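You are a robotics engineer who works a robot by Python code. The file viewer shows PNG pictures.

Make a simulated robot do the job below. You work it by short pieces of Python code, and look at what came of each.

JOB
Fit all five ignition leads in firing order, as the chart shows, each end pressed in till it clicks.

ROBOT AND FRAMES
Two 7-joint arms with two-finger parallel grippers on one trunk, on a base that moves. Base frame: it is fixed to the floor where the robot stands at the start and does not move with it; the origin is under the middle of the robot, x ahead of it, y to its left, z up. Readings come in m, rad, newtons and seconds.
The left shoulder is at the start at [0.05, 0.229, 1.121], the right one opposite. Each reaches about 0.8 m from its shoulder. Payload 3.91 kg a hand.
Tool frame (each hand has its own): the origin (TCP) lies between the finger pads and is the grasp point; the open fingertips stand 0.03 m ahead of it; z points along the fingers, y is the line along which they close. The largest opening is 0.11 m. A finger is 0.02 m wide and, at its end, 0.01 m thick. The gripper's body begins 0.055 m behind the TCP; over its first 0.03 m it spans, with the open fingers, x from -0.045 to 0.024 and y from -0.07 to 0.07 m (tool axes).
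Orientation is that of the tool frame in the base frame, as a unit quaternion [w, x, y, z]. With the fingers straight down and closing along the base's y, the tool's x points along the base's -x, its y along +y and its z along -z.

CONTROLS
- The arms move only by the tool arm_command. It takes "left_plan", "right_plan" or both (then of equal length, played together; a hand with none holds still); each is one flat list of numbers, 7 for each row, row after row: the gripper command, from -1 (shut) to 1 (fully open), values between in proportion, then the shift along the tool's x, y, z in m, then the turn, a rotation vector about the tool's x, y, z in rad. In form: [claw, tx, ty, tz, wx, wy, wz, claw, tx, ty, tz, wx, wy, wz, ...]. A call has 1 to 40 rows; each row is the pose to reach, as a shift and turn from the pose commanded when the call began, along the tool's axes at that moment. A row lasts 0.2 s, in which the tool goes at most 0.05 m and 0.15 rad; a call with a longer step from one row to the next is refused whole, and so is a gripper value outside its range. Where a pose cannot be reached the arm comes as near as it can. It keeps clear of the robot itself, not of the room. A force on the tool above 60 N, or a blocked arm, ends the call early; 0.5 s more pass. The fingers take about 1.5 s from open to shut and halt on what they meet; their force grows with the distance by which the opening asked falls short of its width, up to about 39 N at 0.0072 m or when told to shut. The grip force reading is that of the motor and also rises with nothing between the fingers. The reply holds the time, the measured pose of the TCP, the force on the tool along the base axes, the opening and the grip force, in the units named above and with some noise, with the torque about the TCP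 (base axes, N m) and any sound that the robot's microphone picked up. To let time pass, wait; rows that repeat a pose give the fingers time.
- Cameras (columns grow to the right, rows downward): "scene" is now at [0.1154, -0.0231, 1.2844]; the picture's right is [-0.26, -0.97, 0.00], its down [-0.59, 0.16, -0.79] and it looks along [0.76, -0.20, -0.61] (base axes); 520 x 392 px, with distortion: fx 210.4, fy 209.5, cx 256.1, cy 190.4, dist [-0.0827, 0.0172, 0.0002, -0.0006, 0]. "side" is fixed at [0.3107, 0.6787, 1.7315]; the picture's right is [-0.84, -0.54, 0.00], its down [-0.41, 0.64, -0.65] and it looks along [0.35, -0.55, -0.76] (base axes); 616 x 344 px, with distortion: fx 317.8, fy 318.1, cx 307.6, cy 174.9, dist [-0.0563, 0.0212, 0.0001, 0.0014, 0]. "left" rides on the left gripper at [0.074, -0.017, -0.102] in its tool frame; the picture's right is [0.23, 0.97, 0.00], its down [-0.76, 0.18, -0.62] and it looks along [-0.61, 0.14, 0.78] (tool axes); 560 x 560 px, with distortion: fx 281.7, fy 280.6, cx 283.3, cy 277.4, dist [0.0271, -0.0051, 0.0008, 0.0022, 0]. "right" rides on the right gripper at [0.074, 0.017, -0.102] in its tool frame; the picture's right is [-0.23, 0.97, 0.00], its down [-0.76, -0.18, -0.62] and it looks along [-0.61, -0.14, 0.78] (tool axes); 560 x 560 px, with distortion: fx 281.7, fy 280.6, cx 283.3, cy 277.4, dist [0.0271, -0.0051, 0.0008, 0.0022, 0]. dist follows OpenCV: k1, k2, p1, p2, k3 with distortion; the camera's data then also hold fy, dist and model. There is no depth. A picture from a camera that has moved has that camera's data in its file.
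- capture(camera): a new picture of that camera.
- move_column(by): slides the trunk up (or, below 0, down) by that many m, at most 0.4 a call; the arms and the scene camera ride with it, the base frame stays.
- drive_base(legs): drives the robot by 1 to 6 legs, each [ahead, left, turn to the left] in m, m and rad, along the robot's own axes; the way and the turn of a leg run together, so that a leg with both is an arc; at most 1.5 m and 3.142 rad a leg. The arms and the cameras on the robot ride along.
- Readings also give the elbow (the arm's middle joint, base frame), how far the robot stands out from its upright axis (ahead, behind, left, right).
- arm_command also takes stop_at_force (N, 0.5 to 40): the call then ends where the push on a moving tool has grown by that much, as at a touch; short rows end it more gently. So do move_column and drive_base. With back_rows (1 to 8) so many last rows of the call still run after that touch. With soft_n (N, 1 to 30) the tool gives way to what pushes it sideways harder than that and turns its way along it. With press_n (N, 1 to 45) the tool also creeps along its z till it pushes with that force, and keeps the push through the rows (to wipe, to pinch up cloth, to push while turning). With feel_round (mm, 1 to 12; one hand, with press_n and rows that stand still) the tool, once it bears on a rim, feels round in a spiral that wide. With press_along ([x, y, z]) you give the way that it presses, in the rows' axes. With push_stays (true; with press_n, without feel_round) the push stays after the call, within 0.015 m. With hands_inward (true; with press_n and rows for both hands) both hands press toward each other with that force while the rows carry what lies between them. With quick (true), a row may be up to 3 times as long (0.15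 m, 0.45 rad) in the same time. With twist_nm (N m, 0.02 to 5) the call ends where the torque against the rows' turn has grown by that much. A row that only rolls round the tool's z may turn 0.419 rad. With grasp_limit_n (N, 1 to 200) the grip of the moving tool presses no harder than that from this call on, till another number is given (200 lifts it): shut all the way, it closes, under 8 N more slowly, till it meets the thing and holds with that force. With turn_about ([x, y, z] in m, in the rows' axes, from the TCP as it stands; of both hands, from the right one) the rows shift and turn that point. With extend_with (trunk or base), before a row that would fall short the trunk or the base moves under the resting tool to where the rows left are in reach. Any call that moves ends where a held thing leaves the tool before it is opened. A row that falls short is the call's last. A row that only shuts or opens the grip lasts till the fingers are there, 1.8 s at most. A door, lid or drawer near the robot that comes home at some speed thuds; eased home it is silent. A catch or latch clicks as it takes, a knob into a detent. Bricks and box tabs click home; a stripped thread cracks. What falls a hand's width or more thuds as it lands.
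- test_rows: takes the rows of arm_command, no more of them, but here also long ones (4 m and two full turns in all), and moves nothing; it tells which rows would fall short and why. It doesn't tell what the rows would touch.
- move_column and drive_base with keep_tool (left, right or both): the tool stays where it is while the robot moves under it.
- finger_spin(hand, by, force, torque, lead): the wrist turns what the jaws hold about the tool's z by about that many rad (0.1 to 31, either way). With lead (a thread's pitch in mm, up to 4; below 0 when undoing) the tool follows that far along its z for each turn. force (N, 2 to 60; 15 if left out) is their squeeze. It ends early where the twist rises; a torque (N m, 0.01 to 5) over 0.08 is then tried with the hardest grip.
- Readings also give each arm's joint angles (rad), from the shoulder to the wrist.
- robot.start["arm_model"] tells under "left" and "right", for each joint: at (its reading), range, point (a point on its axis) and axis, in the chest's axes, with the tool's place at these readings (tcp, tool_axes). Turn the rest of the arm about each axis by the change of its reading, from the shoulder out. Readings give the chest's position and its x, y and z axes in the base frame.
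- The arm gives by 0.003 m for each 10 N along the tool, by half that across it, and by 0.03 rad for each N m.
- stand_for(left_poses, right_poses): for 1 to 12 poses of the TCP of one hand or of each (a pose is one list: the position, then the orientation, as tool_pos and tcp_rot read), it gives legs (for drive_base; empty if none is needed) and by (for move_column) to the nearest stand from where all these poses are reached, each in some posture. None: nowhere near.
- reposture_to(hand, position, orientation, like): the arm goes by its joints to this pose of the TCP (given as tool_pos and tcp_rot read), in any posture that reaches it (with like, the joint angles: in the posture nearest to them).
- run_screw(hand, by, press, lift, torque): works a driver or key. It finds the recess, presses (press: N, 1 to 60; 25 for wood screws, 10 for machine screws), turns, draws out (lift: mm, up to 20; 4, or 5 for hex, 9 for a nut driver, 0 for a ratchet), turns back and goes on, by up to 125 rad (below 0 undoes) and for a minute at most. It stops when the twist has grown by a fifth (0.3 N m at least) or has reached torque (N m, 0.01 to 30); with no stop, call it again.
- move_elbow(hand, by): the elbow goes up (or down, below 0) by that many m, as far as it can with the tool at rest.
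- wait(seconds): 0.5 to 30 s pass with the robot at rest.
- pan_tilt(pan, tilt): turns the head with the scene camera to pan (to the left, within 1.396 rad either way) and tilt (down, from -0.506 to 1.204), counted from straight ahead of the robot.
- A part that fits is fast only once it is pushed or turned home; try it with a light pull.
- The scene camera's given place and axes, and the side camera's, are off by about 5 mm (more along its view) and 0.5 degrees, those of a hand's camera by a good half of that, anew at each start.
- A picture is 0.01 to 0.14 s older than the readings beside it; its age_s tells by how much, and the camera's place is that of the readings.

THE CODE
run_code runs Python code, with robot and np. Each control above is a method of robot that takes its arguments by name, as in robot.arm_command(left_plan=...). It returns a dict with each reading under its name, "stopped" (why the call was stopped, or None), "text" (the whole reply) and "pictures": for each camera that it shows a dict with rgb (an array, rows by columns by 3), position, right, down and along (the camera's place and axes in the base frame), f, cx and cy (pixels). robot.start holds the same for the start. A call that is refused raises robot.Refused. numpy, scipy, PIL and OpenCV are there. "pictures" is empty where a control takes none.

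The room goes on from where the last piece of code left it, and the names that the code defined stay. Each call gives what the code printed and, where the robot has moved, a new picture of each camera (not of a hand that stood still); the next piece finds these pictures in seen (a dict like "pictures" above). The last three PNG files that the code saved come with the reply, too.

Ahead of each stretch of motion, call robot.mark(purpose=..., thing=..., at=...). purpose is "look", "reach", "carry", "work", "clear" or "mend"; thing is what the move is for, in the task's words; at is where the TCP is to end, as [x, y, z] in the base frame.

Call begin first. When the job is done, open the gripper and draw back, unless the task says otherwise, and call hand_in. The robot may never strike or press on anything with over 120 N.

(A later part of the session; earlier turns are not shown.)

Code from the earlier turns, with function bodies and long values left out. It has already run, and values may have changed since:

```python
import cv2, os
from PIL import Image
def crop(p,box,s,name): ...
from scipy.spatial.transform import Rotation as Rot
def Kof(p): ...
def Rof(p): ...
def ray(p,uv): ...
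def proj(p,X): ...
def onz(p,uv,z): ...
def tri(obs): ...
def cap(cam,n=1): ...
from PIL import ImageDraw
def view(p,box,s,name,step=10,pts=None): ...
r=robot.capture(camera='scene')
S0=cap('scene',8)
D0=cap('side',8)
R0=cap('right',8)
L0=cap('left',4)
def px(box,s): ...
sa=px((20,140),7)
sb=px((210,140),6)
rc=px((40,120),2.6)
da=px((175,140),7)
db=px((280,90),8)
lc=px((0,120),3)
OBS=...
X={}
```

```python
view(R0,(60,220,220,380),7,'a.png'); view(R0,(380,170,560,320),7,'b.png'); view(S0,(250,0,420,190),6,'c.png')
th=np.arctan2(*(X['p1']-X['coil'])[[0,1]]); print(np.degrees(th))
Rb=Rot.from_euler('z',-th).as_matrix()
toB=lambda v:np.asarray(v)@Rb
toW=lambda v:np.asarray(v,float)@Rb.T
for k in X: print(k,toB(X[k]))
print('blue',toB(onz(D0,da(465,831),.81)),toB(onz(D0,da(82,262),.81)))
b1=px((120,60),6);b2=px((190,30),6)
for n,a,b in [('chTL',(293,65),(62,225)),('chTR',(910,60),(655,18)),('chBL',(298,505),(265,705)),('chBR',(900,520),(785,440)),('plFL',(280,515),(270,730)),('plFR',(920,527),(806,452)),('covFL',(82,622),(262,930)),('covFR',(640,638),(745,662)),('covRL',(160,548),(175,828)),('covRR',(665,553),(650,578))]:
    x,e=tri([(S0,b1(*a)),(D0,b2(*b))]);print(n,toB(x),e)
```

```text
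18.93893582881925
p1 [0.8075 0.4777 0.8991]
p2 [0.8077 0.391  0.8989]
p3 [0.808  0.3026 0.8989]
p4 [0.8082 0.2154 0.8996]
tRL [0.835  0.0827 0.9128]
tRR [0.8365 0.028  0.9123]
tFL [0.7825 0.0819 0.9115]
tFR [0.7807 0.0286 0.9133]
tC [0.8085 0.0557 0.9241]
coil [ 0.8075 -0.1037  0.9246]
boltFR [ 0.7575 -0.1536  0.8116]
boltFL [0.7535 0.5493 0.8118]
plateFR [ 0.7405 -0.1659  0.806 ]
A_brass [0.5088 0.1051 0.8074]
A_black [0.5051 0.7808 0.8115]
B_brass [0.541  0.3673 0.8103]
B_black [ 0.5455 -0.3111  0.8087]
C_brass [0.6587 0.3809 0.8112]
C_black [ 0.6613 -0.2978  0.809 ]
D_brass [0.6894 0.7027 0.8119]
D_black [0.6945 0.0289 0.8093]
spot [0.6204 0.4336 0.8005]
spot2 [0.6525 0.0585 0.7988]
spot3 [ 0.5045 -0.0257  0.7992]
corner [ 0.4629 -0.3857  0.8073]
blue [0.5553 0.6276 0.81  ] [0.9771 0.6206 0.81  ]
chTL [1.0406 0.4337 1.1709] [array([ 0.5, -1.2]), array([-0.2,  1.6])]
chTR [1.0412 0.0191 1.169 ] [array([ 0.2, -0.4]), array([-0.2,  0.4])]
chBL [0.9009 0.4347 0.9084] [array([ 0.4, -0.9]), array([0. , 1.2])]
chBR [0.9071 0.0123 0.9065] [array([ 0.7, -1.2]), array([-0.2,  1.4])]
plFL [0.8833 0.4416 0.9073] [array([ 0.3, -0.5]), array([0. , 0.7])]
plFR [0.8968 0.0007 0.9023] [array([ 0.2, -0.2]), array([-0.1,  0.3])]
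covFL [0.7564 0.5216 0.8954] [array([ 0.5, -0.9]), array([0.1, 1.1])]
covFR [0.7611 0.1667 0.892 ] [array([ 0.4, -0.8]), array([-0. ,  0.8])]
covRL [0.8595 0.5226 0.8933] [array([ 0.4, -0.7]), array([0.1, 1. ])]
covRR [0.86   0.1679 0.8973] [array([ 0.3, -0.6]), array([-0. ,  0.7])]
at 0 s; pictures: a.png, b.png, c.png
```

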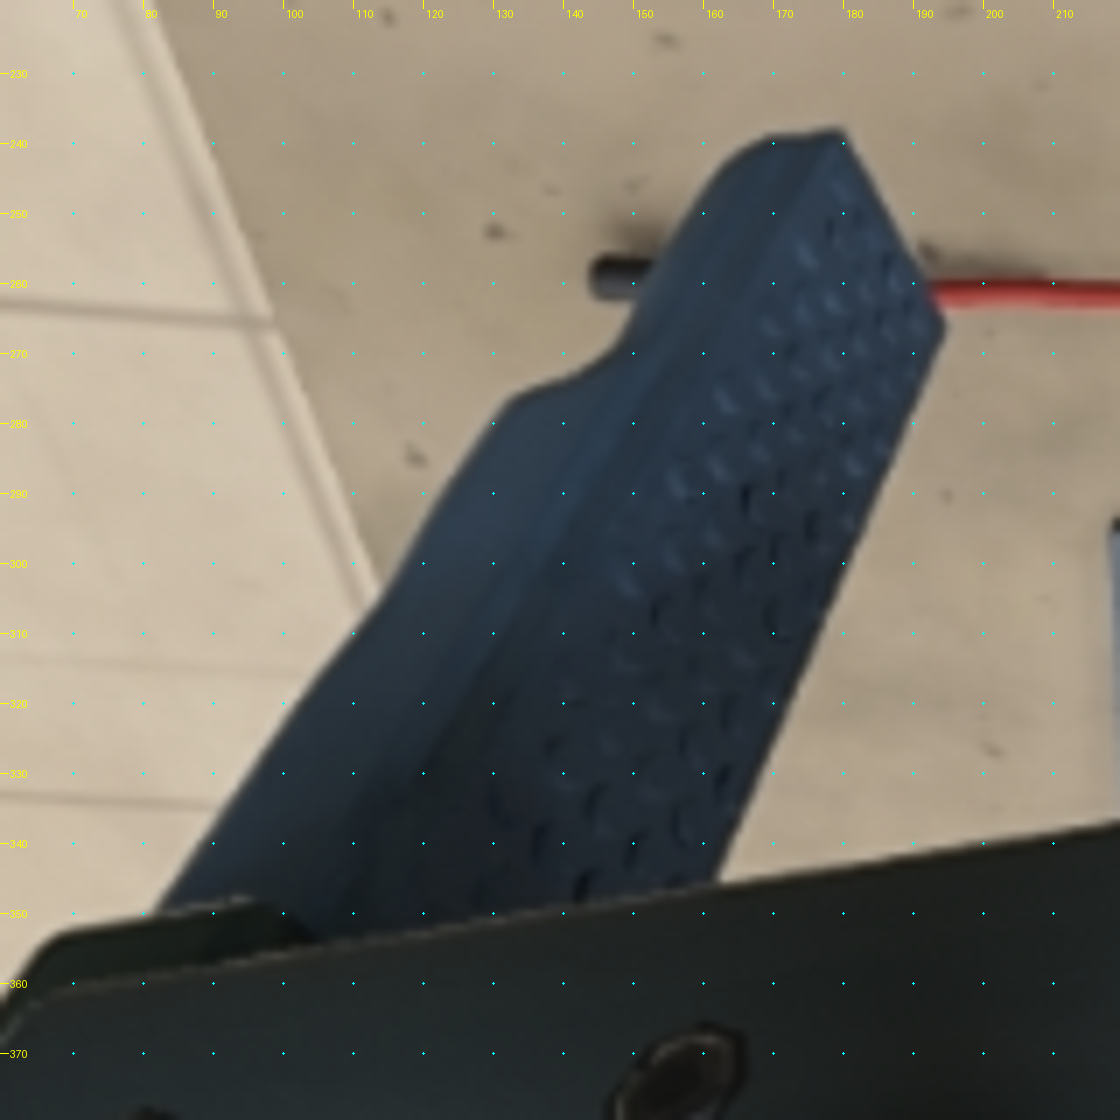

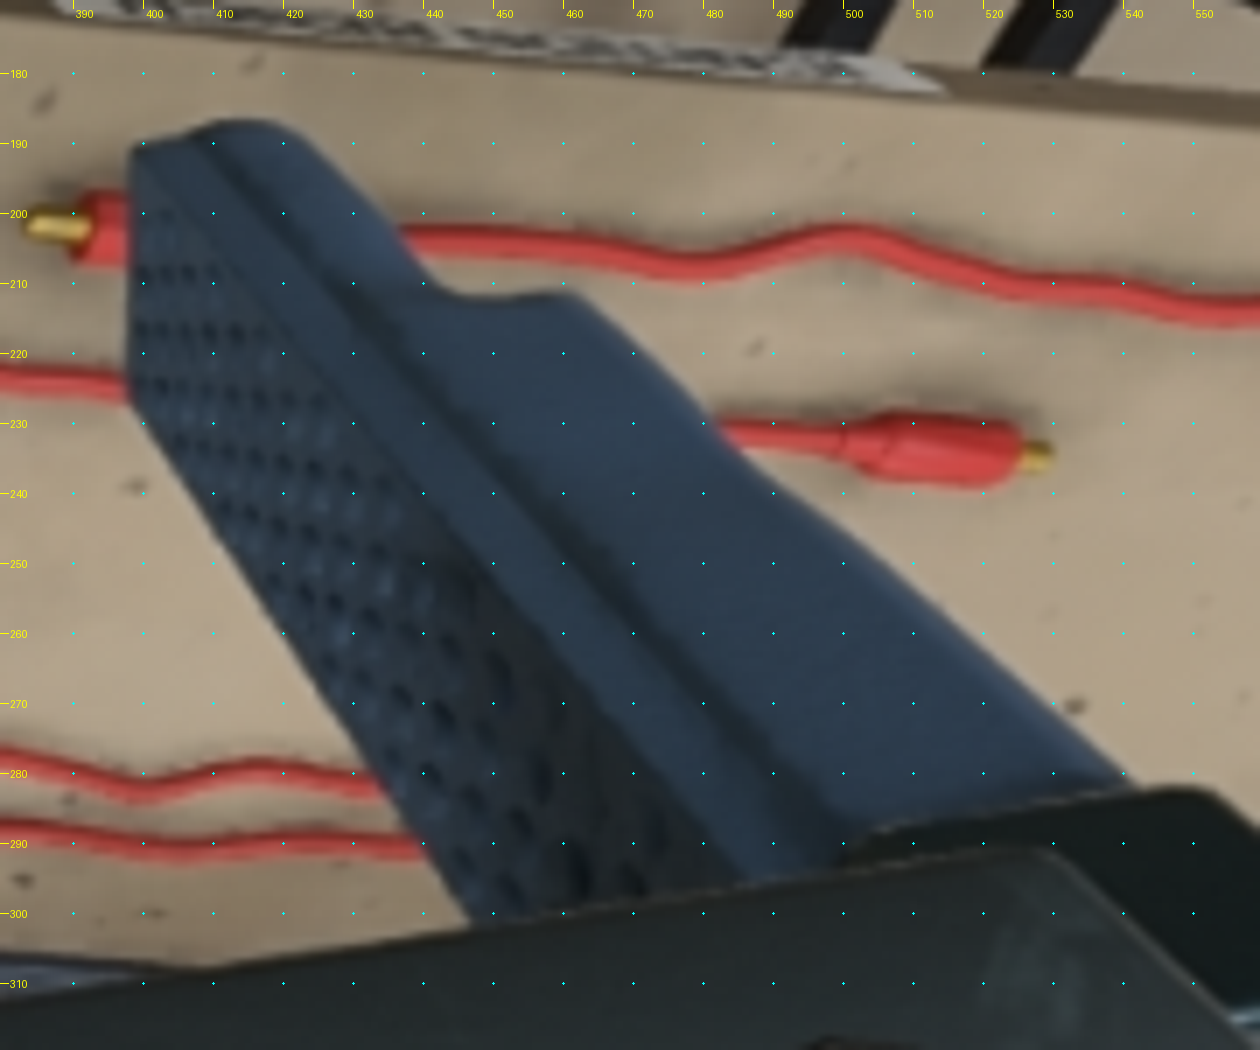

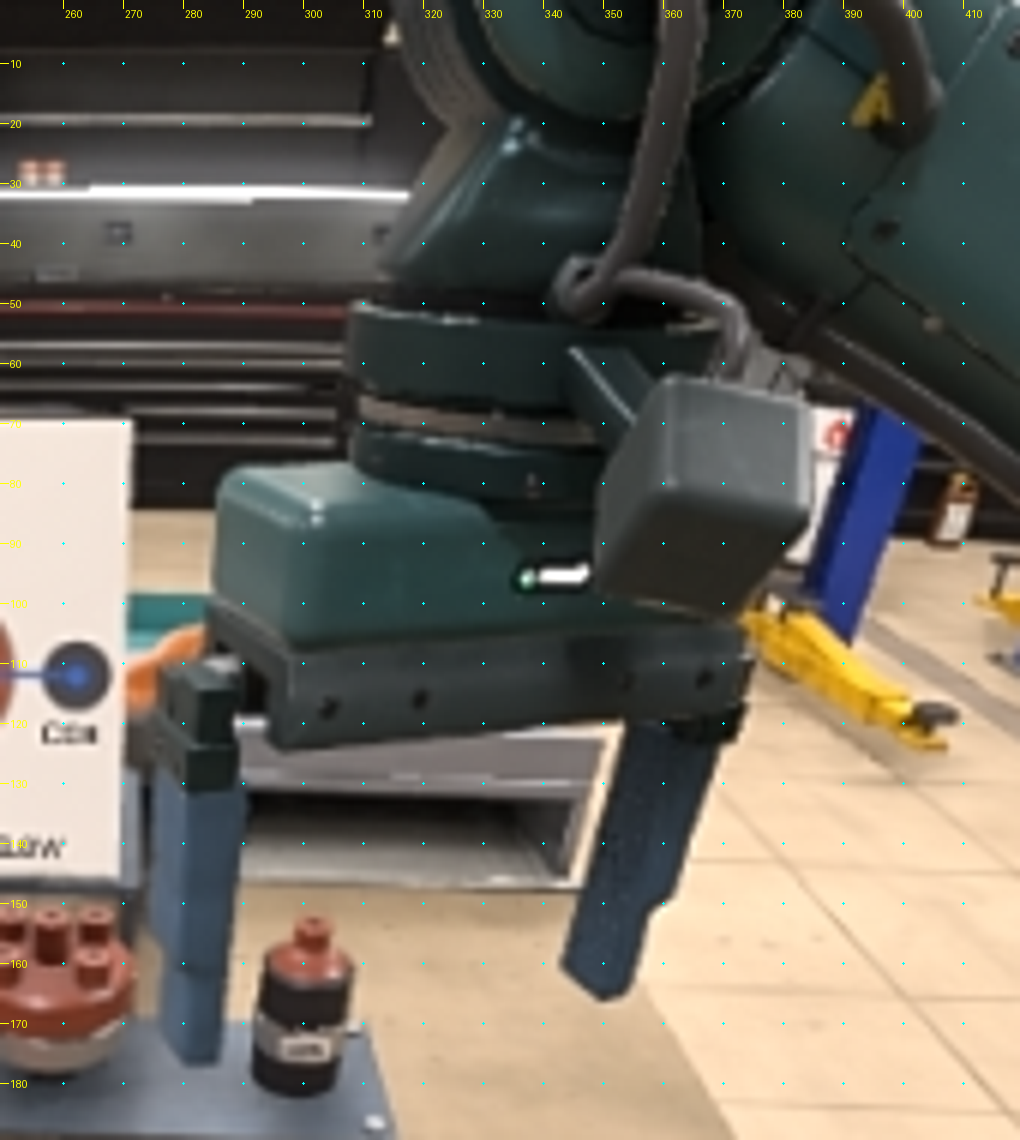

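```python
def q2R(q): return Rot.from_quat([q[1],q[2],q[3],q[0]]).as_matrix()
def R2q(R):
    x,y,z,w=Rot.from_matrix(R).as_quat(); return [float(w),float(x),float(y),float(z)]
def pose(r,h): return np.array(r[h+'_tool_pos'],float),q2R(r[h+'_tcp_rot'])
def intool(p,T):
    q=dict(p); q['position']=(p['position']-T[0])@T[1]
    for k in('right','down','along'): q[k]=p[k]@T[1]
    return q
st=robot.start
CR=intool(R0,pose(st,'right'));CL=intool(L0,pose(st,'left'))
for c in (CR,CL): print(c['position'],c['right'],c['down'],c['along'])
def ony(p,uv,y):
    o,d=ray(p,uv); return o+d*(y-o[1])/d[1]
fa=px((60,220),7);fb=px((380,170),7)
for a in[(842,128),(946,325),(716,882),(350,910)]: print(ony(CR,fa(*a),-.055))
for a in[(132,148),(127,400),(472,922),(745,885)]: print(ony(CR,fb(*a),.055))
def onx(p,uv,x):
    o,d=ray(p,uv); return o+d*(x-o[0])/d[0]
for a in[(290,130),(445,290),(575,292),(1135,787)]: print(onx(CR,fb(*a),.008))
view(L0,(60,170,220,320),7,'a.png'); view(L0,(360,220,520,370),7,'b.png')
```

```text
[ 0.0739  0.0159 -0.1019] [-0.2254  0.9743 -0.002 ] [-0.7601 -0.1772 -0.6252] [-0.6094 -0.1394  0.7804]
[ 0.0741 -0.0175 -0.1021] [0.2271 0.9739 0.001 ] [-0.7601  0.1778 -0.625 ] [-0.6088  0.1411  0.7806]
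[ 0.011  -0.055   0.0286]
[-0.008  -0.055   0.0284]
[-0.0081 -0.055  -0.0275]
[ 0.0137 -0.055  -0.0454]
[0.0148 0.055  0.0211]
[-0.0035  0.055   0.0207]
[-0.0037  0.055  -0.0315]
[ 0.0144  0.055  -0.0481]
[0.008  0.0692 0.0327]
[0.008  0.0688 0.0077]
[0.008  0.0745 0.0046]
[ 0.008   0.0744 -0.0402]
at 0 s; pictures: a.png, b.png
```

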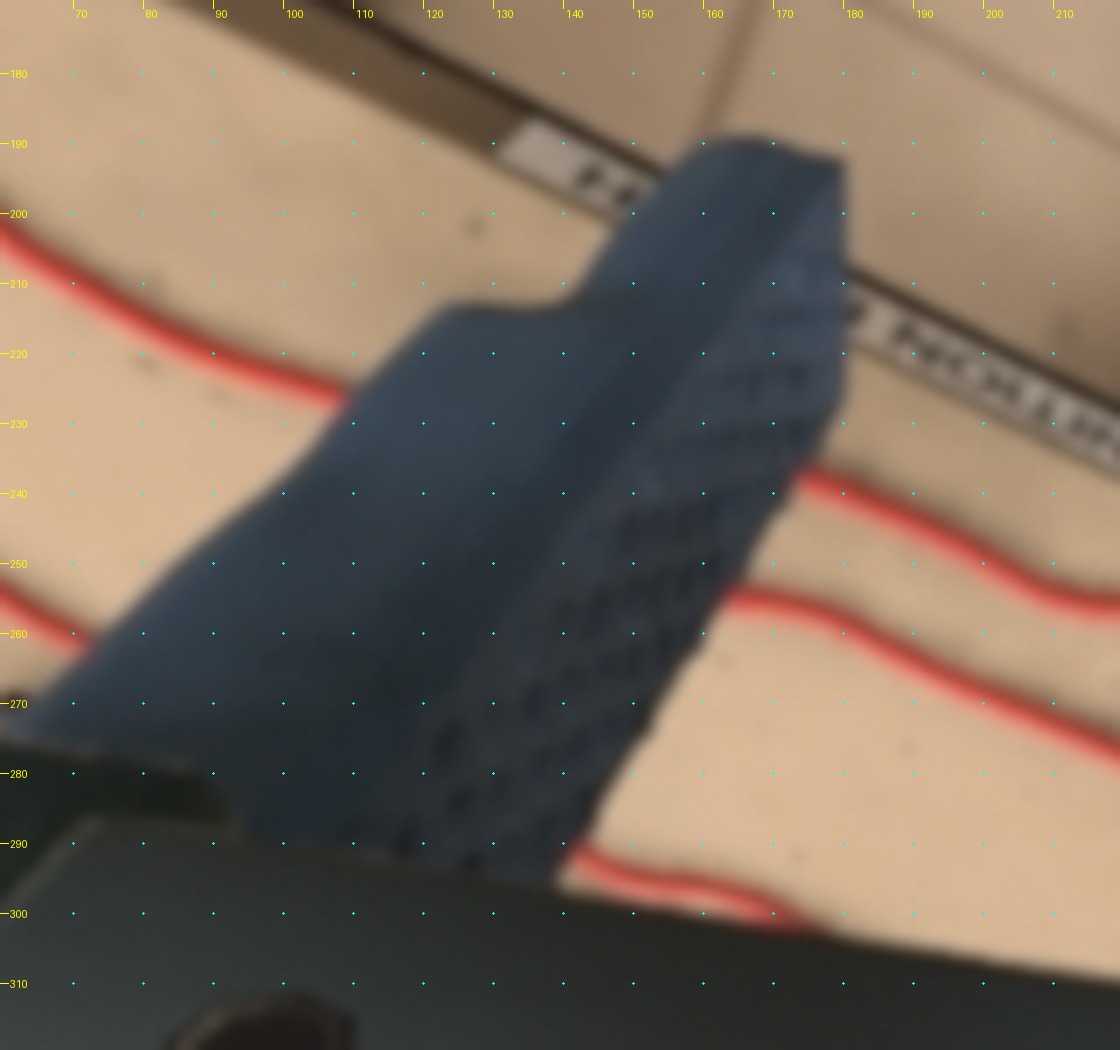

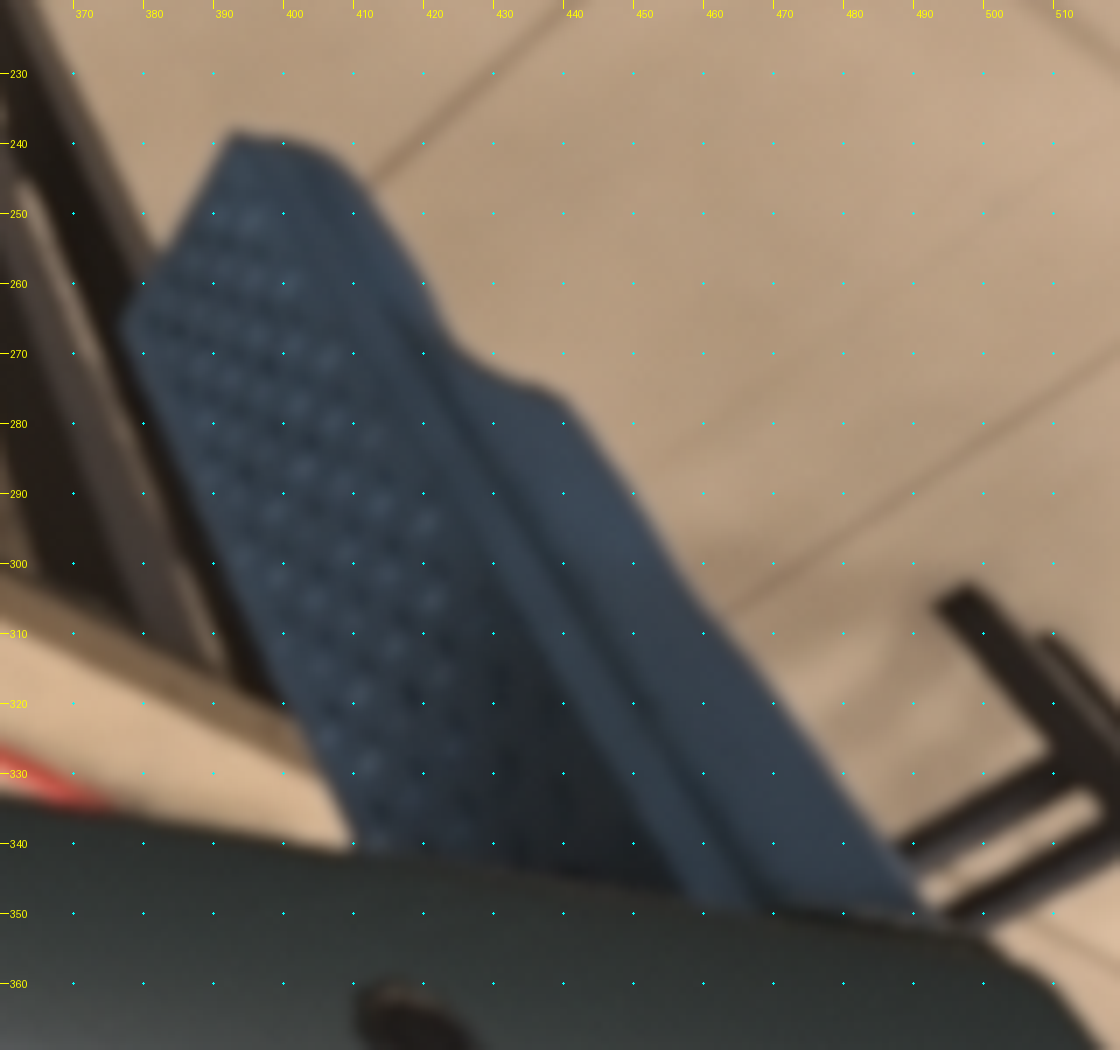

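```python
from scipy.optimize import least_squares
def adj(c,v):
    q=dict(c);R=Rot.from_rotvec(v[3:6]).as_matrix(); q['position']=c['position']+v[:3]
    for k in('right','down','along'): q[k]=R@c[k]
    return q
la=px((60,170),7);lb=px((360,220),7)
FO={'right':[((1,-1),fa(842,128)),((-1,-1),fa(946,325)),((1,1),fb(132,148)),((-1,1),fb(127,400))],
'left':[((1,-1),la(846,158)),((-1,-1),la(846,402)),((1,1),lb(232,127)),((-1,1),lb(120,322))]}
CR['position']=np.array([.074,.017,-.102]);CL['position']=np.array([.074,-.017,-.102])
for h,c in(('right',CR),('left',CL)):
    def f(v):
        q=adj(c,v); return np.r_[np.concatenate([proj(q,[s[0]*v[6],s[1]*v[7],v[8]])-uv for s,uv in FO[h]])/.4,v[:3]/.003,v[3:6]/.005,(v[6]-.01)/.001,(v[7]-.055)/.001,(v[8]-.03)/.002]
    s=least_squares(f,[0]*6+[.01,.055,.03]);print(h,s.x,s.fun)
for i in range(3):
    r=robot.capture(camera='right');print({k:v for k,v in r.items() if k!='pictures'},r['pictures']['right']['position'],r['pictures']['right']['along'])
import time
print([a for a in dir(robot) if not a.startswith('_')])
```

```text
right [-0.002  -0.0022  0.0017  0.0015  0.0002  0.0005  0.0096  0.0558  0.0293] [-0.4511 -0.4105  0.5532  0.4519  0.2729  0.5098 -0.3909 -0.5441 -0.659  -0.7251  0.5625  0.3032  0.042   0.102  -0.3778  0.8475 -0.375 ]
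left [-0.0016 -0.0019  0.0003  0.0006 -0.0013 -0.0001  0.0096  0.0553  0.0299] [ 0.1079  0.0962 -0.1093 -0.1083 -0.4647 -0.4022  0.4364  0.4535 -0.5239 -0.6354  0.1054  0.1155 -0.2531 -0.0253 -0.3683  0.304  -0.0703]
{'stopped': None, 'text': 'taken', 'taken': ''} [ 0.2931 -0.1803  1.2385] [ 0.6076 -0.1406 -0.7816]
{'stopped': None, 'text': 'taken', 'taken': ''} [ 0.2931 -0.1803  1.2385] [ 0.6076 -0.1406 -0.7816]
{'stopped': None, 'text': 'taken', 'taken': ''} [ 0.2931 -0.1803  1.2385] [ 0.6076 -0.1406 -0.7816]
['Refused', 'start']
at 0 s; pictures: none, as the robot has not moved
```

```python
CAL={'right':np.array([-.002,-.0022,.0017,.0015,.0002,.0005]),'left':np.array([-.0016,-.0019,.0003,.0006,-.0013,-.0001])}
AM=st['arm_model']
def rod(a,t):
    K=np.array([[0,-a[2],a[1]],[a[2],0,-a[0]],[-a[1],a[0],0]]);return np.eye(3)+np.sin(t)*K+(1-np.cos(t))*K@K
AMn={h:{k:np.array(v,float) for k,v in AM[h].items()} for h in AM}
for h in AMn: AMn[h]['axis']/=np.linalg.norm(AMn[h]['axis'],axis=1)[:,None]
def fk(h,q):
    m=AMn[h];R=np.eye(3);t=np.zeros(3);ax=[];pt=[]
    for i in range(7):
        a=m['axis'][i];p=m['point'][i];ax.append(R@a);pt.append(R@p+t)
        Ri=rod(a,q[i]-m['at'][i]);t=R@(p-Ri@p)+t;R=R@Ri
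    P=R@m['tcp']+t;Rt=R@m['tool_axes'].T
    ax=np.array(ax);pt=np.array(pt)
    J=np.vstack([np.cross(ax,P-pt).T,ax.T]);return P,Rt,J,pt
def ik(h,q,P,R,it=30):
    rg=AMn[h]['range'];q=np.array(q,float)
    for i in range(it):
        p,r_,J,pt=fk(h,q);e=np.r_[P-p,.3*Rot.from_matrix(R@r_.T).as_rotvec()];J[3:]*=.3
        Ji=J.T@np.linalg.inv(J@J.T+1e-4*np.eye(6))
        g=np.exp(-(q-rg[:,0])/.25)-np.exp(-(rg[:,1]-q)/.25)
        dq=Ji@e+(np.eye(7)-Ji@J)@g*(.1 if i<it-3 else 0)
        dq*=min(1,.3/max(1e-9,abs(dq).max()));q=np.clip(q+dq,rg[:,0],rg[:,1])
    return q,np.linalg.norm(e),min((q-rg[:,0]).min(),(rg[:,1]-q).min()),pt
def ori(yaw,tilt):
    # bench frame; yaw (deg) = heading of tool x with fingers down; tilt>0 swings fingers toward that heading
    a=np.array([np.cos(np.radians(yaw)),np.sin(np.radians(yaw)),0]);d=np.array([0,0,-1.]);t=np.radians(tilt)
    z=d*np.cos(t)+a*np.sin(t);x=a*np.cos(t)-d*np.sin(t);return np.array([x,np.cross(z,x),z]).T
def simpath(h,q,chest,way,n=12,verbose=True):
    for a,b in zip(way[:-1],way[1:]):
        a=np.array(a,float);b=np.array(b,float);we=0;wm=9
        for s in np.linspace(0,1,n+1)[1:]:
            w=a+(b-a)*s;q,e,m,pt=ik(h,q,w[:3]-chest,ori(w[3],w[4]),10);we=max(we,e);wm=min(wm,m)
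        if verbose: print(h,b,'err %.3f marg %.2f'%(we,wm),q.round(2),'elb',(pt[3]+chest).round(2))
    return q
ch=np.array([.2,.22,1.121])
qR=st['right_joint angles'];qL=st['left_joint angles']
sR=[*(np.array(st['right_tool_pos'])+[ch[0],ch[1],0]),180,0];sL=[*(np.array(st['left_tool_pos'])+[ch[0],ch[1],0]),180,0]
simpath('right',qR,ch,[sR,[.51,.14,.83,270,45],[.6,.1,1.0,240,0],[.82,.07,.945,210,-45],[.6,0,1.0,240,0],[.545,-.26,.83,270,45],[.6,0,1,220,0],[.8,.3,.93,180,-45],[.6,.3,1,140,0],[.54,.33,.83,90,45]])
simpath('left',qL,ch,[sL,[.505,.725,.83,90,45],[.6,.6,1.0,120,0],[.8,.49,.93,150,-45],[.6,.4,1.0,210,0],[.69,.08,.83,270,45]])
```

```text
right [  0.51   0.14   0.83 270.    45.  ] err 0.000 marg 0.09 [ 1.63 -0.07 -2.15  1.78 -1.44  1.75 -2.91] elb [0.56 0.03 1.13]
right [  0.6   0.1   1.  240.    0. ] err 0.000 marg 0.07 [ 1.85  0.66 -1.67  1.96 -1.34  1.55 -2.9 ] elb [ 0.5  -0.18  1.19]
right [  0.82    0.07    0.945 210.    -45.   ] err 0.000 marg 0.09 [ 1.56  0.75 -1.69  1.59 -1.92  0.72 -2.65] elb [ 0.49 -0.21  1.12]
right [  0.6   0.    1.  240.    0. ] err 0.034 marg 0.00 [ 1.71  0.96 -1.51  2.03 -1.42  1.69 -3.  ] elb [ 0.44 -0.25  1.15]
right [  0.545  -0.26    0.83  270.     45.   ] err 0.241 marg 0.00 [ 2.09  1.11 -2.57  2.04 -2.14  1.47 -3.  ] elb [ 0.39 -0.28  1.18]
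right [  0.6   0.    1.  220.    0. ] err 0.213 marg 0.00 [ 1.92  0.96 -1.76  2.03 -1.35  1.57 -2.79] elb [ 0.43 -0.25  1.18]
right [  0.8    0.3    0.93 180.   -45.  ] err 0.000 marg 0.31 [ 1.63 -0.06 -1.84  1.23 -2.24  1.19 -1.61] elb [0.56 0.03 1.13]
right [  0.6   0.3   1.  140.    0. ] err 0.000 marg 0.32 [ 1.81  0.02 -1.62  1.51 -1.33  1.54 -0.97] elb [0.55 0.   1.19]
right [ 0.54  0.33  0.83 90.   45.  ] err 0.000 marg 0.44 [ 1.26  0.36 -1.76  1.9  -2.    0.61  0.06] elb [ 0.53 -0.1   1.03]
left [ 0.505  0.725  0.83  90.    45.   ] err 0.000 marg 0.07 [ 1.59  1.46 -2.17  2.13  0.69 -1.67 -0.71] elb [0.3  0.76 1.11]
left [  0.6   0.6   1.  120.    0. ] err 0.000 marg 0.24 [ 1.86  1.33 -1.69  1.9   1.69 -1.71 -0.47] elb [0.34 0.75 1.15]
left [  0.8    0.49   0.93 150.   -45.  ] err 0.000 marg 0.38 [ 1.48  1.03 -1.63  1.62  1.45 -0.66  0.1 ] elb [0.42 0.71 1.1 ]
left [  0.6   0.4   1.  210.    0. ] err 0.000 marg 0.41 [ 1.84  0.84 -1.65  2.01  1.78 -1.6   1.69] elb [0.46 0.67 1.18]
left [  0.69   0.08   0.83 270.    45.  ] err 0.000 marg 0.46 [ 1.27  0.13 -1.63  1.22  1.81 -0.7   2.43] elb [0.55 0.47 1.03]
at 0 s; pictures: none, as the robot has not moved
```

```python
view(D0,(380,100,616,344),4.5,'a.png',20); view(S0,(0,200,520,392),2.6,'b.png',20); view(L0,(0,0,560,200),2.4,'c.png',20)
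print('caster',onz(L0,(290,30),.04),onz(L0,(268,15),.04),onz(L0,(314,15),.04))
for uv in[(328,338),(133,323),(113,320)]: print(toB(onz(S0,uv,0)))
print(toB(onz(R0,(211,98),0)),toB(onz(R0,(213,108),0)),toB(onz(L0,(97,46),0)))
```

```text
caster [0.1824 0.1575 0.04  ] [0.1645 0.0821 0.04  ] [0.1321 0.2217 0.04  ]
[ 0.5006 -0.3442  0.    ]
[0.4917 0.7387 0.    ]
[0.4937 0.8638 0.    ]
[ 0.4969 -0.327   0.    ] [ 0.5282 -0.3215  0.    ] [ 0.504  -0.3227  0.    ]
at 0 s; pictures: a.png, b.png, c.png
```

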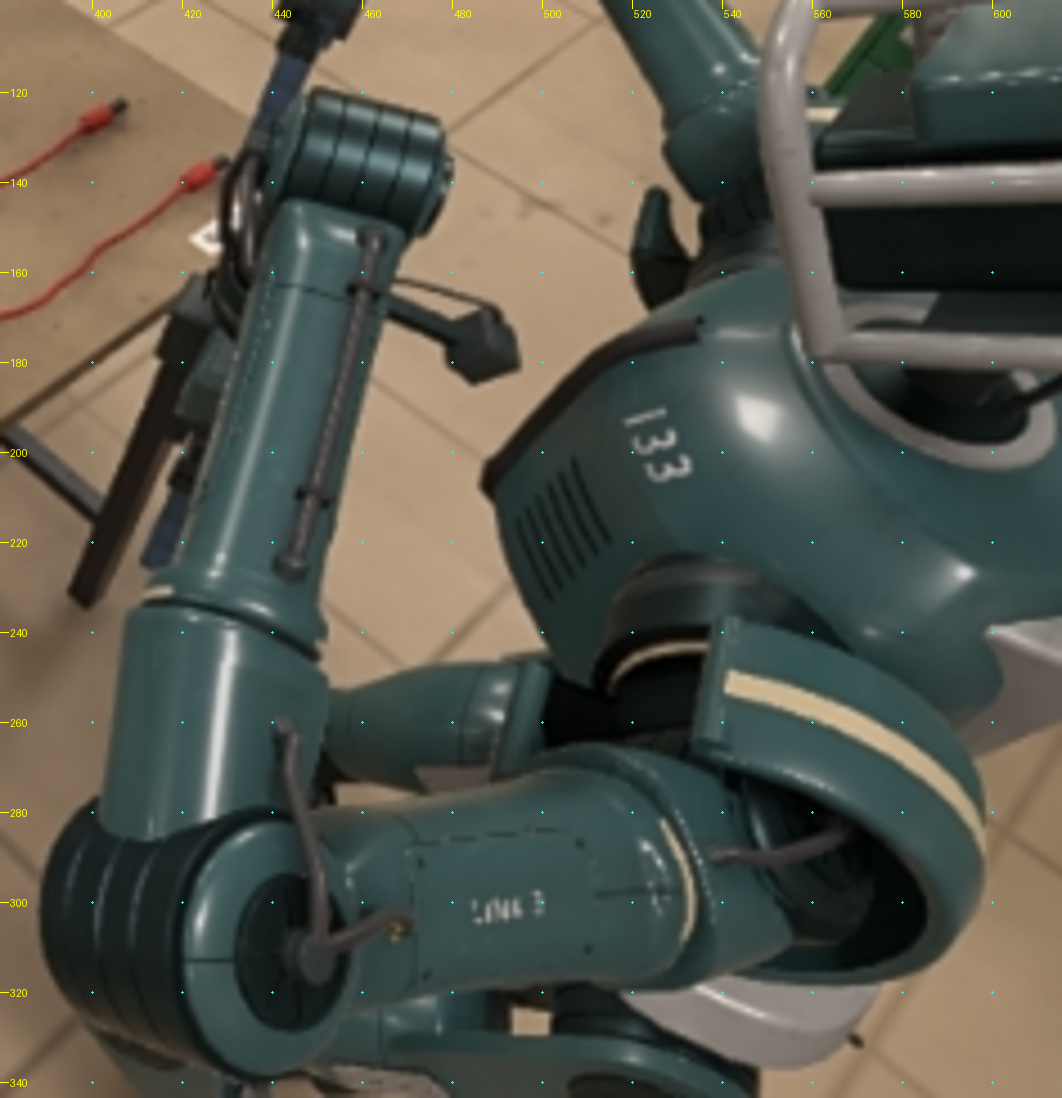

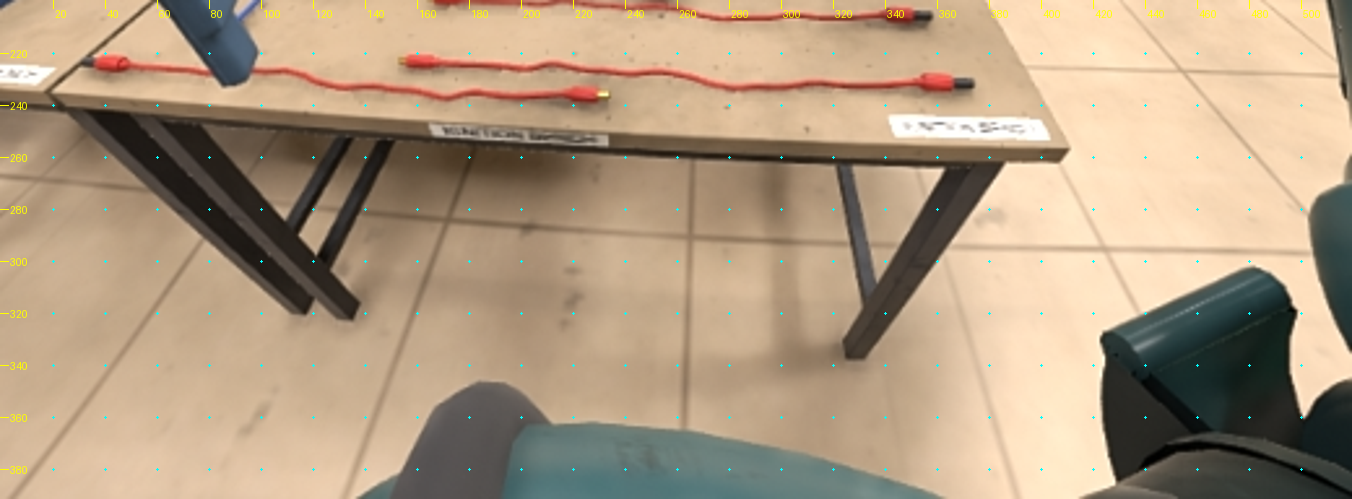

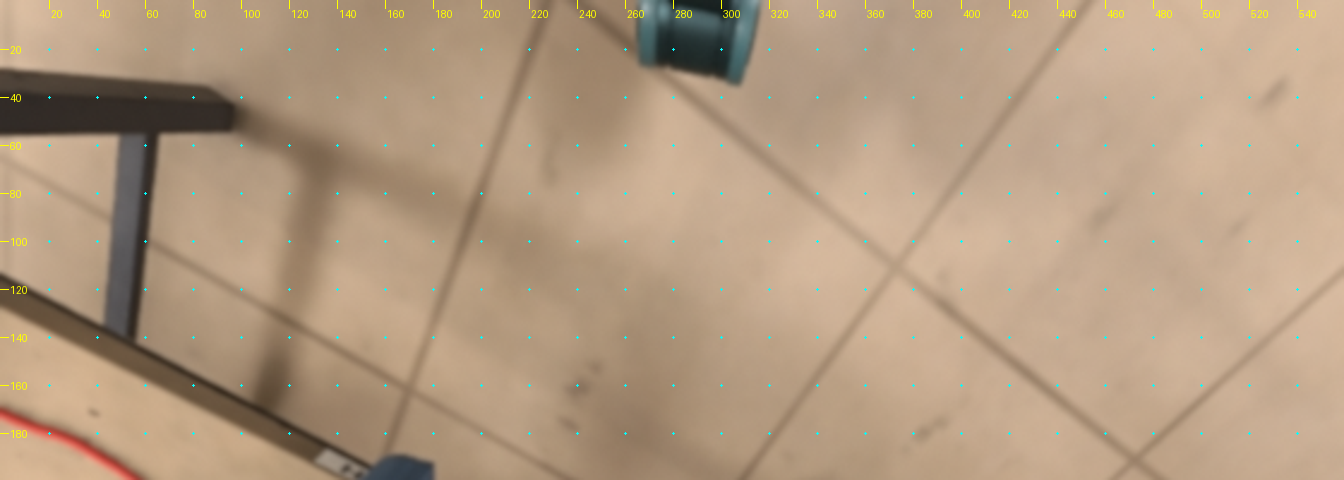

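```python
ch=np.array([.225,.06,1.121])
sR=[*(np.array(st['right_tool_pos'])+[ch[0],ch[1],0]),180,0];sL=[*(np.array(st['left_tool_pos'])+[ch[0],ch[1],0]),180,0]
simpath('left',qL,ch,[sL,[.505,.725,.83,90,45],[.62,.6,.98,130,0],[.79,.485,.93,160,-45],[.62,.3,1.0,215,0],[.51,.15,.83,270,45],[.66,.1,1.0,230,0],[.82,.083,.945,180,-45],[.68,.08,.98,225,0],[.694,.08,.833,270,30],[.66,.2,.98,225,0],[.79,.30,.93,180,-60],[.66,.5,.98,135,0],[.69,.66,.83,90,45],[.66,.3,1,140,0],[.82,.028,.945,200,-45],[.6,.4,1,180,0],[.6,.628,.83,180,35],[.62,.3,1,180,0],[.79,-.104,.955,170,-55],[.62,-.15,1,230,0],[.66,-.245,.83,270,45],[.66,0,1,220,0],[.79,.215,.93,170,-45],[.6,0,1,220,0],[.545,-.26,.83,270,45]])
simpath('right',qR,ch,[sR,[.66,.335,.83,90,45],[.66,.15,1.0,0,0],[.77,.02,.945,-120,-45],[.6,.1,1.0,0,0],[.54,.325,.83,90,45],[.66,.15,1.0,135,0],[.77,.08,.945,180,-45]])
```

```text
left [ 0.505  0.725  0.83  90.    45.   ] err 0.012 marg 0.00 [ 1.49  1.72 -2.02  1.8   0.63 -1.28 -1.12] elb [0.24 0.6  1.11]
left [  0.62   0.6    0.98 130.     0.  ] err 0.000 marg 0.29 [ 1.66  1.48 -1.52  1.53  1.57 -1.72 -0.82] elb [0.32 0.6  1.13]
left [  0.79    0.485   0.93  160.    -45.   ] err 0.000 marg 0.35 [ 1.39  1.32 -1.53  1.56  1.65 -0.66 -0.17] elb [0.37 0.58 1.1 ]
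left [  0.62   0.3    1.   215.     0.  ] err 0.000 marg 0.34 [ 1.77  1.03 -1.58  2.05  1.74 -1.67  1.63] elb [0.45 0.54 1.16]
left [  0.51   0.15   0.83 270.    45.  ] err 0.000 marg 0.20 [ 1.15  1.1  -1.76  2.31  1.39 -0.57  2.65] elb [0.42 0.56 1.05]
left [  0.66   0.1    1.   230.     0.  ] err 0.000 marg 0.22 [ 1.83  0.38 -1.67  1.69  1.81 -1.54  2.17] elb [0.56 0.38 1.2 ]
left [  0.82    0.083   0.945 180.    -45.   ] err 0.000 marg 0.47 [ 1.75  0.26 -1.93  1.56  0.91 -1.13  1.57] elb [0.58 0.35 1.17]
left [  0.68   0.08   0.98 225.     0.  ] err 0.000 marg 0.47 [ 1.79  0.29 -1.69  1.58  1.78 -1.51  2.05] elb [0.57 0.36 1.18]
left [  0.694   0.08    0.833 270.     30.   ] err 0.000 marg 0.45 [ 1.39  0.53 -1.71  1.61  1.69 -0.89  2.55] elb [0.55 0.43 1.07]
left [  0.66   0.2    0.98 225.     0.  ] err 0.000 marg 0.49 [ 1.83  0.67 -1.73  1.85  1.76 -1.52  1.94] elb [0.52 0.47 1.18]
left [  0.79   0.3    0.93 180.   -60.  ] err 0.000 marg 0.48 [ 1.59  0.98 -1.92  2.    0.3  -0.96  1.6 ] elb [0.46 0.54 1.12]
left [  0.66   0.5    0.98 135.     0.  ] err 0.000 marg 0.37 [ 1.88  1.3  -1.8   1.66  1.66 -1.64 -0.44] elb [0.37 0.58 1.15]
left [ 0.69  0.66  0.83 90.   45.  ] err 0.000 marg 0.35 [ 1.49  1.12 -1.98  1.34  0.87 -1.37 -1.09] elb [0.42 0.56 1.1 ]
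left [  0.66   0.3    1.   140.     0.  ] err 0.000 marg 0.25 [ 1.88  0.94 -1.74  1.88  1.77 -1.6   0.23] elb [0.46 0.53 1.18]
left [  0.82    0.028   0.945 200.    -45.   ] err 0.000 marg 0.35 [ 1.66 -0.05 -1.84  1.23  0.96 -1.43  1.75] elb [0.58 0.25 1.14]
left [  0.6   0.4   1.  180.    0. ] err 0.000 marg 0.32 [ 1.93  1.32 -1.74  2.05  1.73 -1.69  0.73] elb [0.37 0.58 1.15]
left [  0.6     0.628   0.83  180.     35.   ] err 0.000 marg 0.25 [ 1.49  1.06 -2.    0.9   1.74 -1.76 -0.2 ] elb [0.44 0.55 1.1 ]
left [  0.62   0.3    1.   180.     0.  ] err 0.000 marg 0.25 [ 1.94  1.02 -1.78  2.05  1.79 -1.58  1.01] elb [0.44 0.54 1.18]
left [  0.79   -0.104   0.955 170.    -55.   ] err 0.000 marg 0.20 [ 1.62 -0.2  -1.83  1.25  0.71 -1.18  1.59] elb [0.58 0.21 1.13]
left [  0.62  -0.15   1.   230.     0.  ] err 0.058 marg 0.00 [ 1.74 -0.4  -1.54  0.94  1.72 -1.63  2.25] elb [0.55 0.15 1.17]
left [  0.66   -0.245   0.83  270.     45.   ] err 0.021 marg 0.00 [ 1.19 -0.37 -1.58  0.81  1.62 -0.71  2.57] elb [0.54 0.16 1.02]
left [  0.66   0.     1.   220.     0.  ] err 0.000 marg 0.08 [ 1.81  0.06 -1.64  1.43  1.81 -1.55  2.06] elb [0.58 0.29 1.19]
left [  0.79    0.215   0.93  170.    -45.   ] err 0.000 marg 0.47 [ 1.71  0.76 -1.93  1.89  0.8  -0.93  1.31] elb [0.51 0.49 1.15]
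left [  0.6   0.    1.  220.    0. ] err 0.000 marg 0.46 [ 1.85  0.1  -1.65  1.66  1.85 -1.5   2.25] elb [0.57 0.3  1.21]
left [  0.545  -0.26    0.83  270.     45.   ] err 0.025 marg 0.00 [ 0.9  -0.32 -1.42  1.24  0.93 -0.9   3.  ] elb [0.5  0.17 0.95]
right [ 0.66   0.335  0.83  90.    45.   ] err 0.000 marg 0.14 [ 1.32 -0.26 -1.79  0.99 -1.32  0.58 -0.52] elb [ 0.56 -0.07  1.04]
right [0.66 0.15 1.   0.   0.  ] err 0.000 marg 0.18 [ 1.83 -0.04 -1.68  1.33 -1.29  1.52  1.35] elb [ 0.57 -0.14  1.2 ]
right [   0.77     0.02     0.945 -120.     -45.   ] err 0.016 marg 0.00 [ 1.85  0.58 -2.08  1.68 -1.3   0.41  3.  ] elb [ 0.54 -0.32  1.18]
right [0.6 0.1 1.  0.  0. ] err 0.000 marg 0.26 [ 1.95  0.15 -1.74  1.72 -1.22  1.41  1.51] elb [ 0.56 -0.2   1.23]
right [ 0.54   0.325  0.83  90.    45.   ] err 0.000 marg 0.22 [ 1.37 -0.18 -1.89  1.5  -2.    0.51  0.34] elb [ 0.57 -0.09  1.05]
right [  0.66   0.15   1.   135.     0.  ] err 0.000 marg 0.24 [ 1.84 -0.04 -1.69  1.33 -1.28  1.51 -1.01] elb [ 0.57 -0.14  1.2 ]
right [  0.77    0.08    0.945 180.    -45.   ] err 0.000 marg 0.35 [ 1.82  0.14 -1.99  1.67 -2.19  1.2  -1.38] elb [ 0.58 -0.19  1.19]
at 0 s; pictures: none, as the robot has not moved
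```

```python
def leg_to(r,Xb,Yb,head):
    x,y,hd=r['robot x, y, heading'];d=toW([Xb,Yb,0])[:2]-[x,y]
    d=np.array([[np.cos(hd),np.sin(hd)],[-np.sin(hd),np.cos(hd)]])@d;t=head-hd
    V=np.eye(2) if abs(t)<1e-4 else np.array([[np.sin(t),-(1-np.cos(t))],[1-np.cos(t),np.sin(t)]])/t
    return [*map(float,np.linalg.solve(V,d)),float(t)]
def mark(p,thing,atB): robot.mark(purpose=p,thing=thing,at=[float(v) for v in toW(atB)])
leg=leg_to(st,.22,.14,-th);print(leg)
mark('reach','ignition leads on the bench',[.53,.308,1.148])
r=robot.drive_base(legs=[leg]);print(r['text'])
mark('look','ignition leads on the bench',[.53,.308,1.148])
r=robot.pan_tilt(pan=.1,tilt=.8);print(r['text']);last=r
print(toB([*r['robot x, y, heading'][:2],0]))
```

```text
[0.23967800488582272, 0.10374988951624674, -0.3305467870368171]
t: 2.2
left_tool_pos: [0.6015, 0.1209, 1.1487]
left_tcp_rot: [0.0, 0.164, 0.987, -0.001]
left_ft_force: [-0.4, -0.1, -0.7]
left_torque: [0.03, -0.01, 0.03]
left_width: 0.1102
left_finger_force: 0.2
left_joint angles: [2.053, 0.817, -1.321, 2.075, 2.18, -1.901, 1.408]
left_elbow: [0.631, 0.3983, 1.2289]
right_tool_pos: [0.537, -0.2427, 1.1374]
right_tcp_rot: [0.0, 0.163, 0.987, 0.001]
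right_ft_force: [0.0, 0.4, -0.1]
right_torque: [0.0, 0.01, -0.01]
right_width: 0.1099
right_finger_force: 0.1
right_joint angles: [1.861, 0.826, -1.216, 1.934, -1.15, 2.011, -1.902]
right_elbow: [0.3569, -0.4446, 1.1906]
trunk travel left (down, up): [-0.341, 0.162]
robot x, y, heading: [0.2538, 0.0597, -0.325]
stands out: [0.413, 0.295, 0.506, 0.512]
chest position: [0.2527, 0.0612, 1.1212]
chest axes: [[0.9465, -0.3228, -0.0003], [0.3228, 0.9465, -0.0001], [0.0003, 0.0, 1.0]]
head pan, tilt: [-0.262, 0.661]
t: 3.4
left_tool_pos: [0.6017, 0.121, 1.1489]
left_tcp_rot: [0.0, 0.164, 0.987, -0.001]
left_ft_force: [-0.1, 0.1, 0.5]
left_torque: [-0.02, 0.0, -0.03]
left_width: 0.1102
left_finger_force: 0.1
left_joint angles: [2.053, 0.817, -1.321, 2.075, 2.18, -1.901, 1.408]
left_elbow: [0.631, 0.3983, 1.2289]
right_tool_pos: [0.5372, -0.2427, 1.1375]
right_tcp_rot: [0.0, 0.163, 0.987, 0.001]
right_ft_force: [-0.1, 0.4, 0.1]
right_torque: [0.0, 0.01, -0.02]
right_width: 0.1099
right_finger_force: 0.1
right_joint angles: [1.861, 0.826, -1.216, 1.934, -1.15, 2.011, -1.902]
right_elbow: [0.3567, -0.4432, 1.1924]
trunk travel left (down, up): [-0.341, 0.162]
robot x, y, heading: [0.2543, 0.0597, -0.325]
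stands out: [0.412, 0.295, 0.506, 0.512]
chest position: [0.2529, 0.0612, 1.1212]
chest axes: [[0.9464, -0.3231, 0.0], [0.3231, 0.9464, 0.0], [0.0, 0.0, 1.0]]
head pan, tilt: [0.098, 0.799]
[0.2212 0.139  0.    ]
at 3 s; pictures: scene, right, left, side
```

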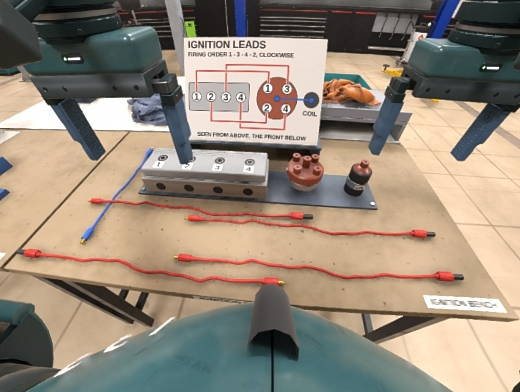

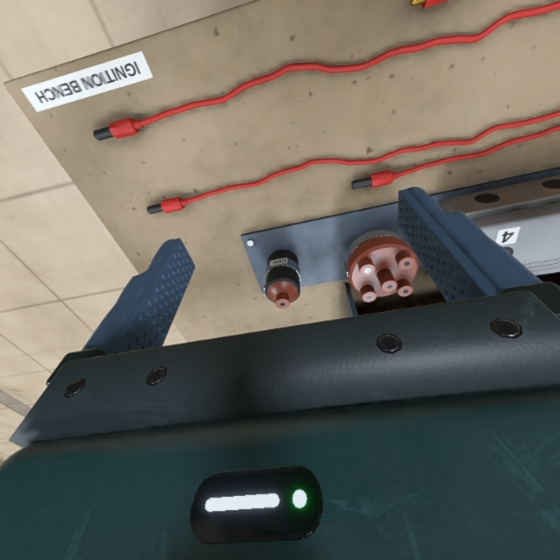

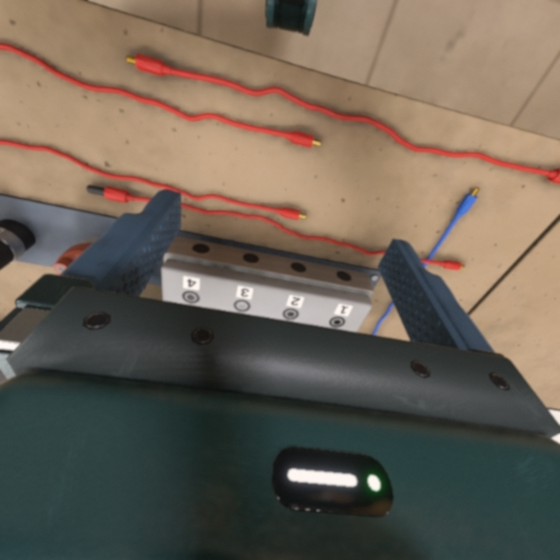

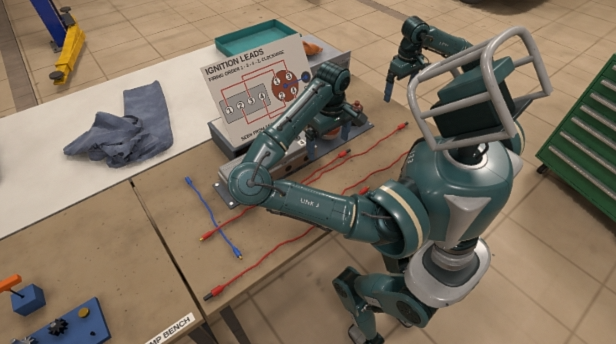

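```python
S1=cap('scene',8);D1=cap('side',4);R1=cap('right',8);L1=cap('left',8);r1=last
view(R1,(230,215,430,320),7,'a.png'); view(L1,(150,200,400,340),5.5,'b.png'); view(S1,(130,140,390,225),5.5,'c.png')
```

```text
at 3 s; pictures: a.png, b.png, c.png
```

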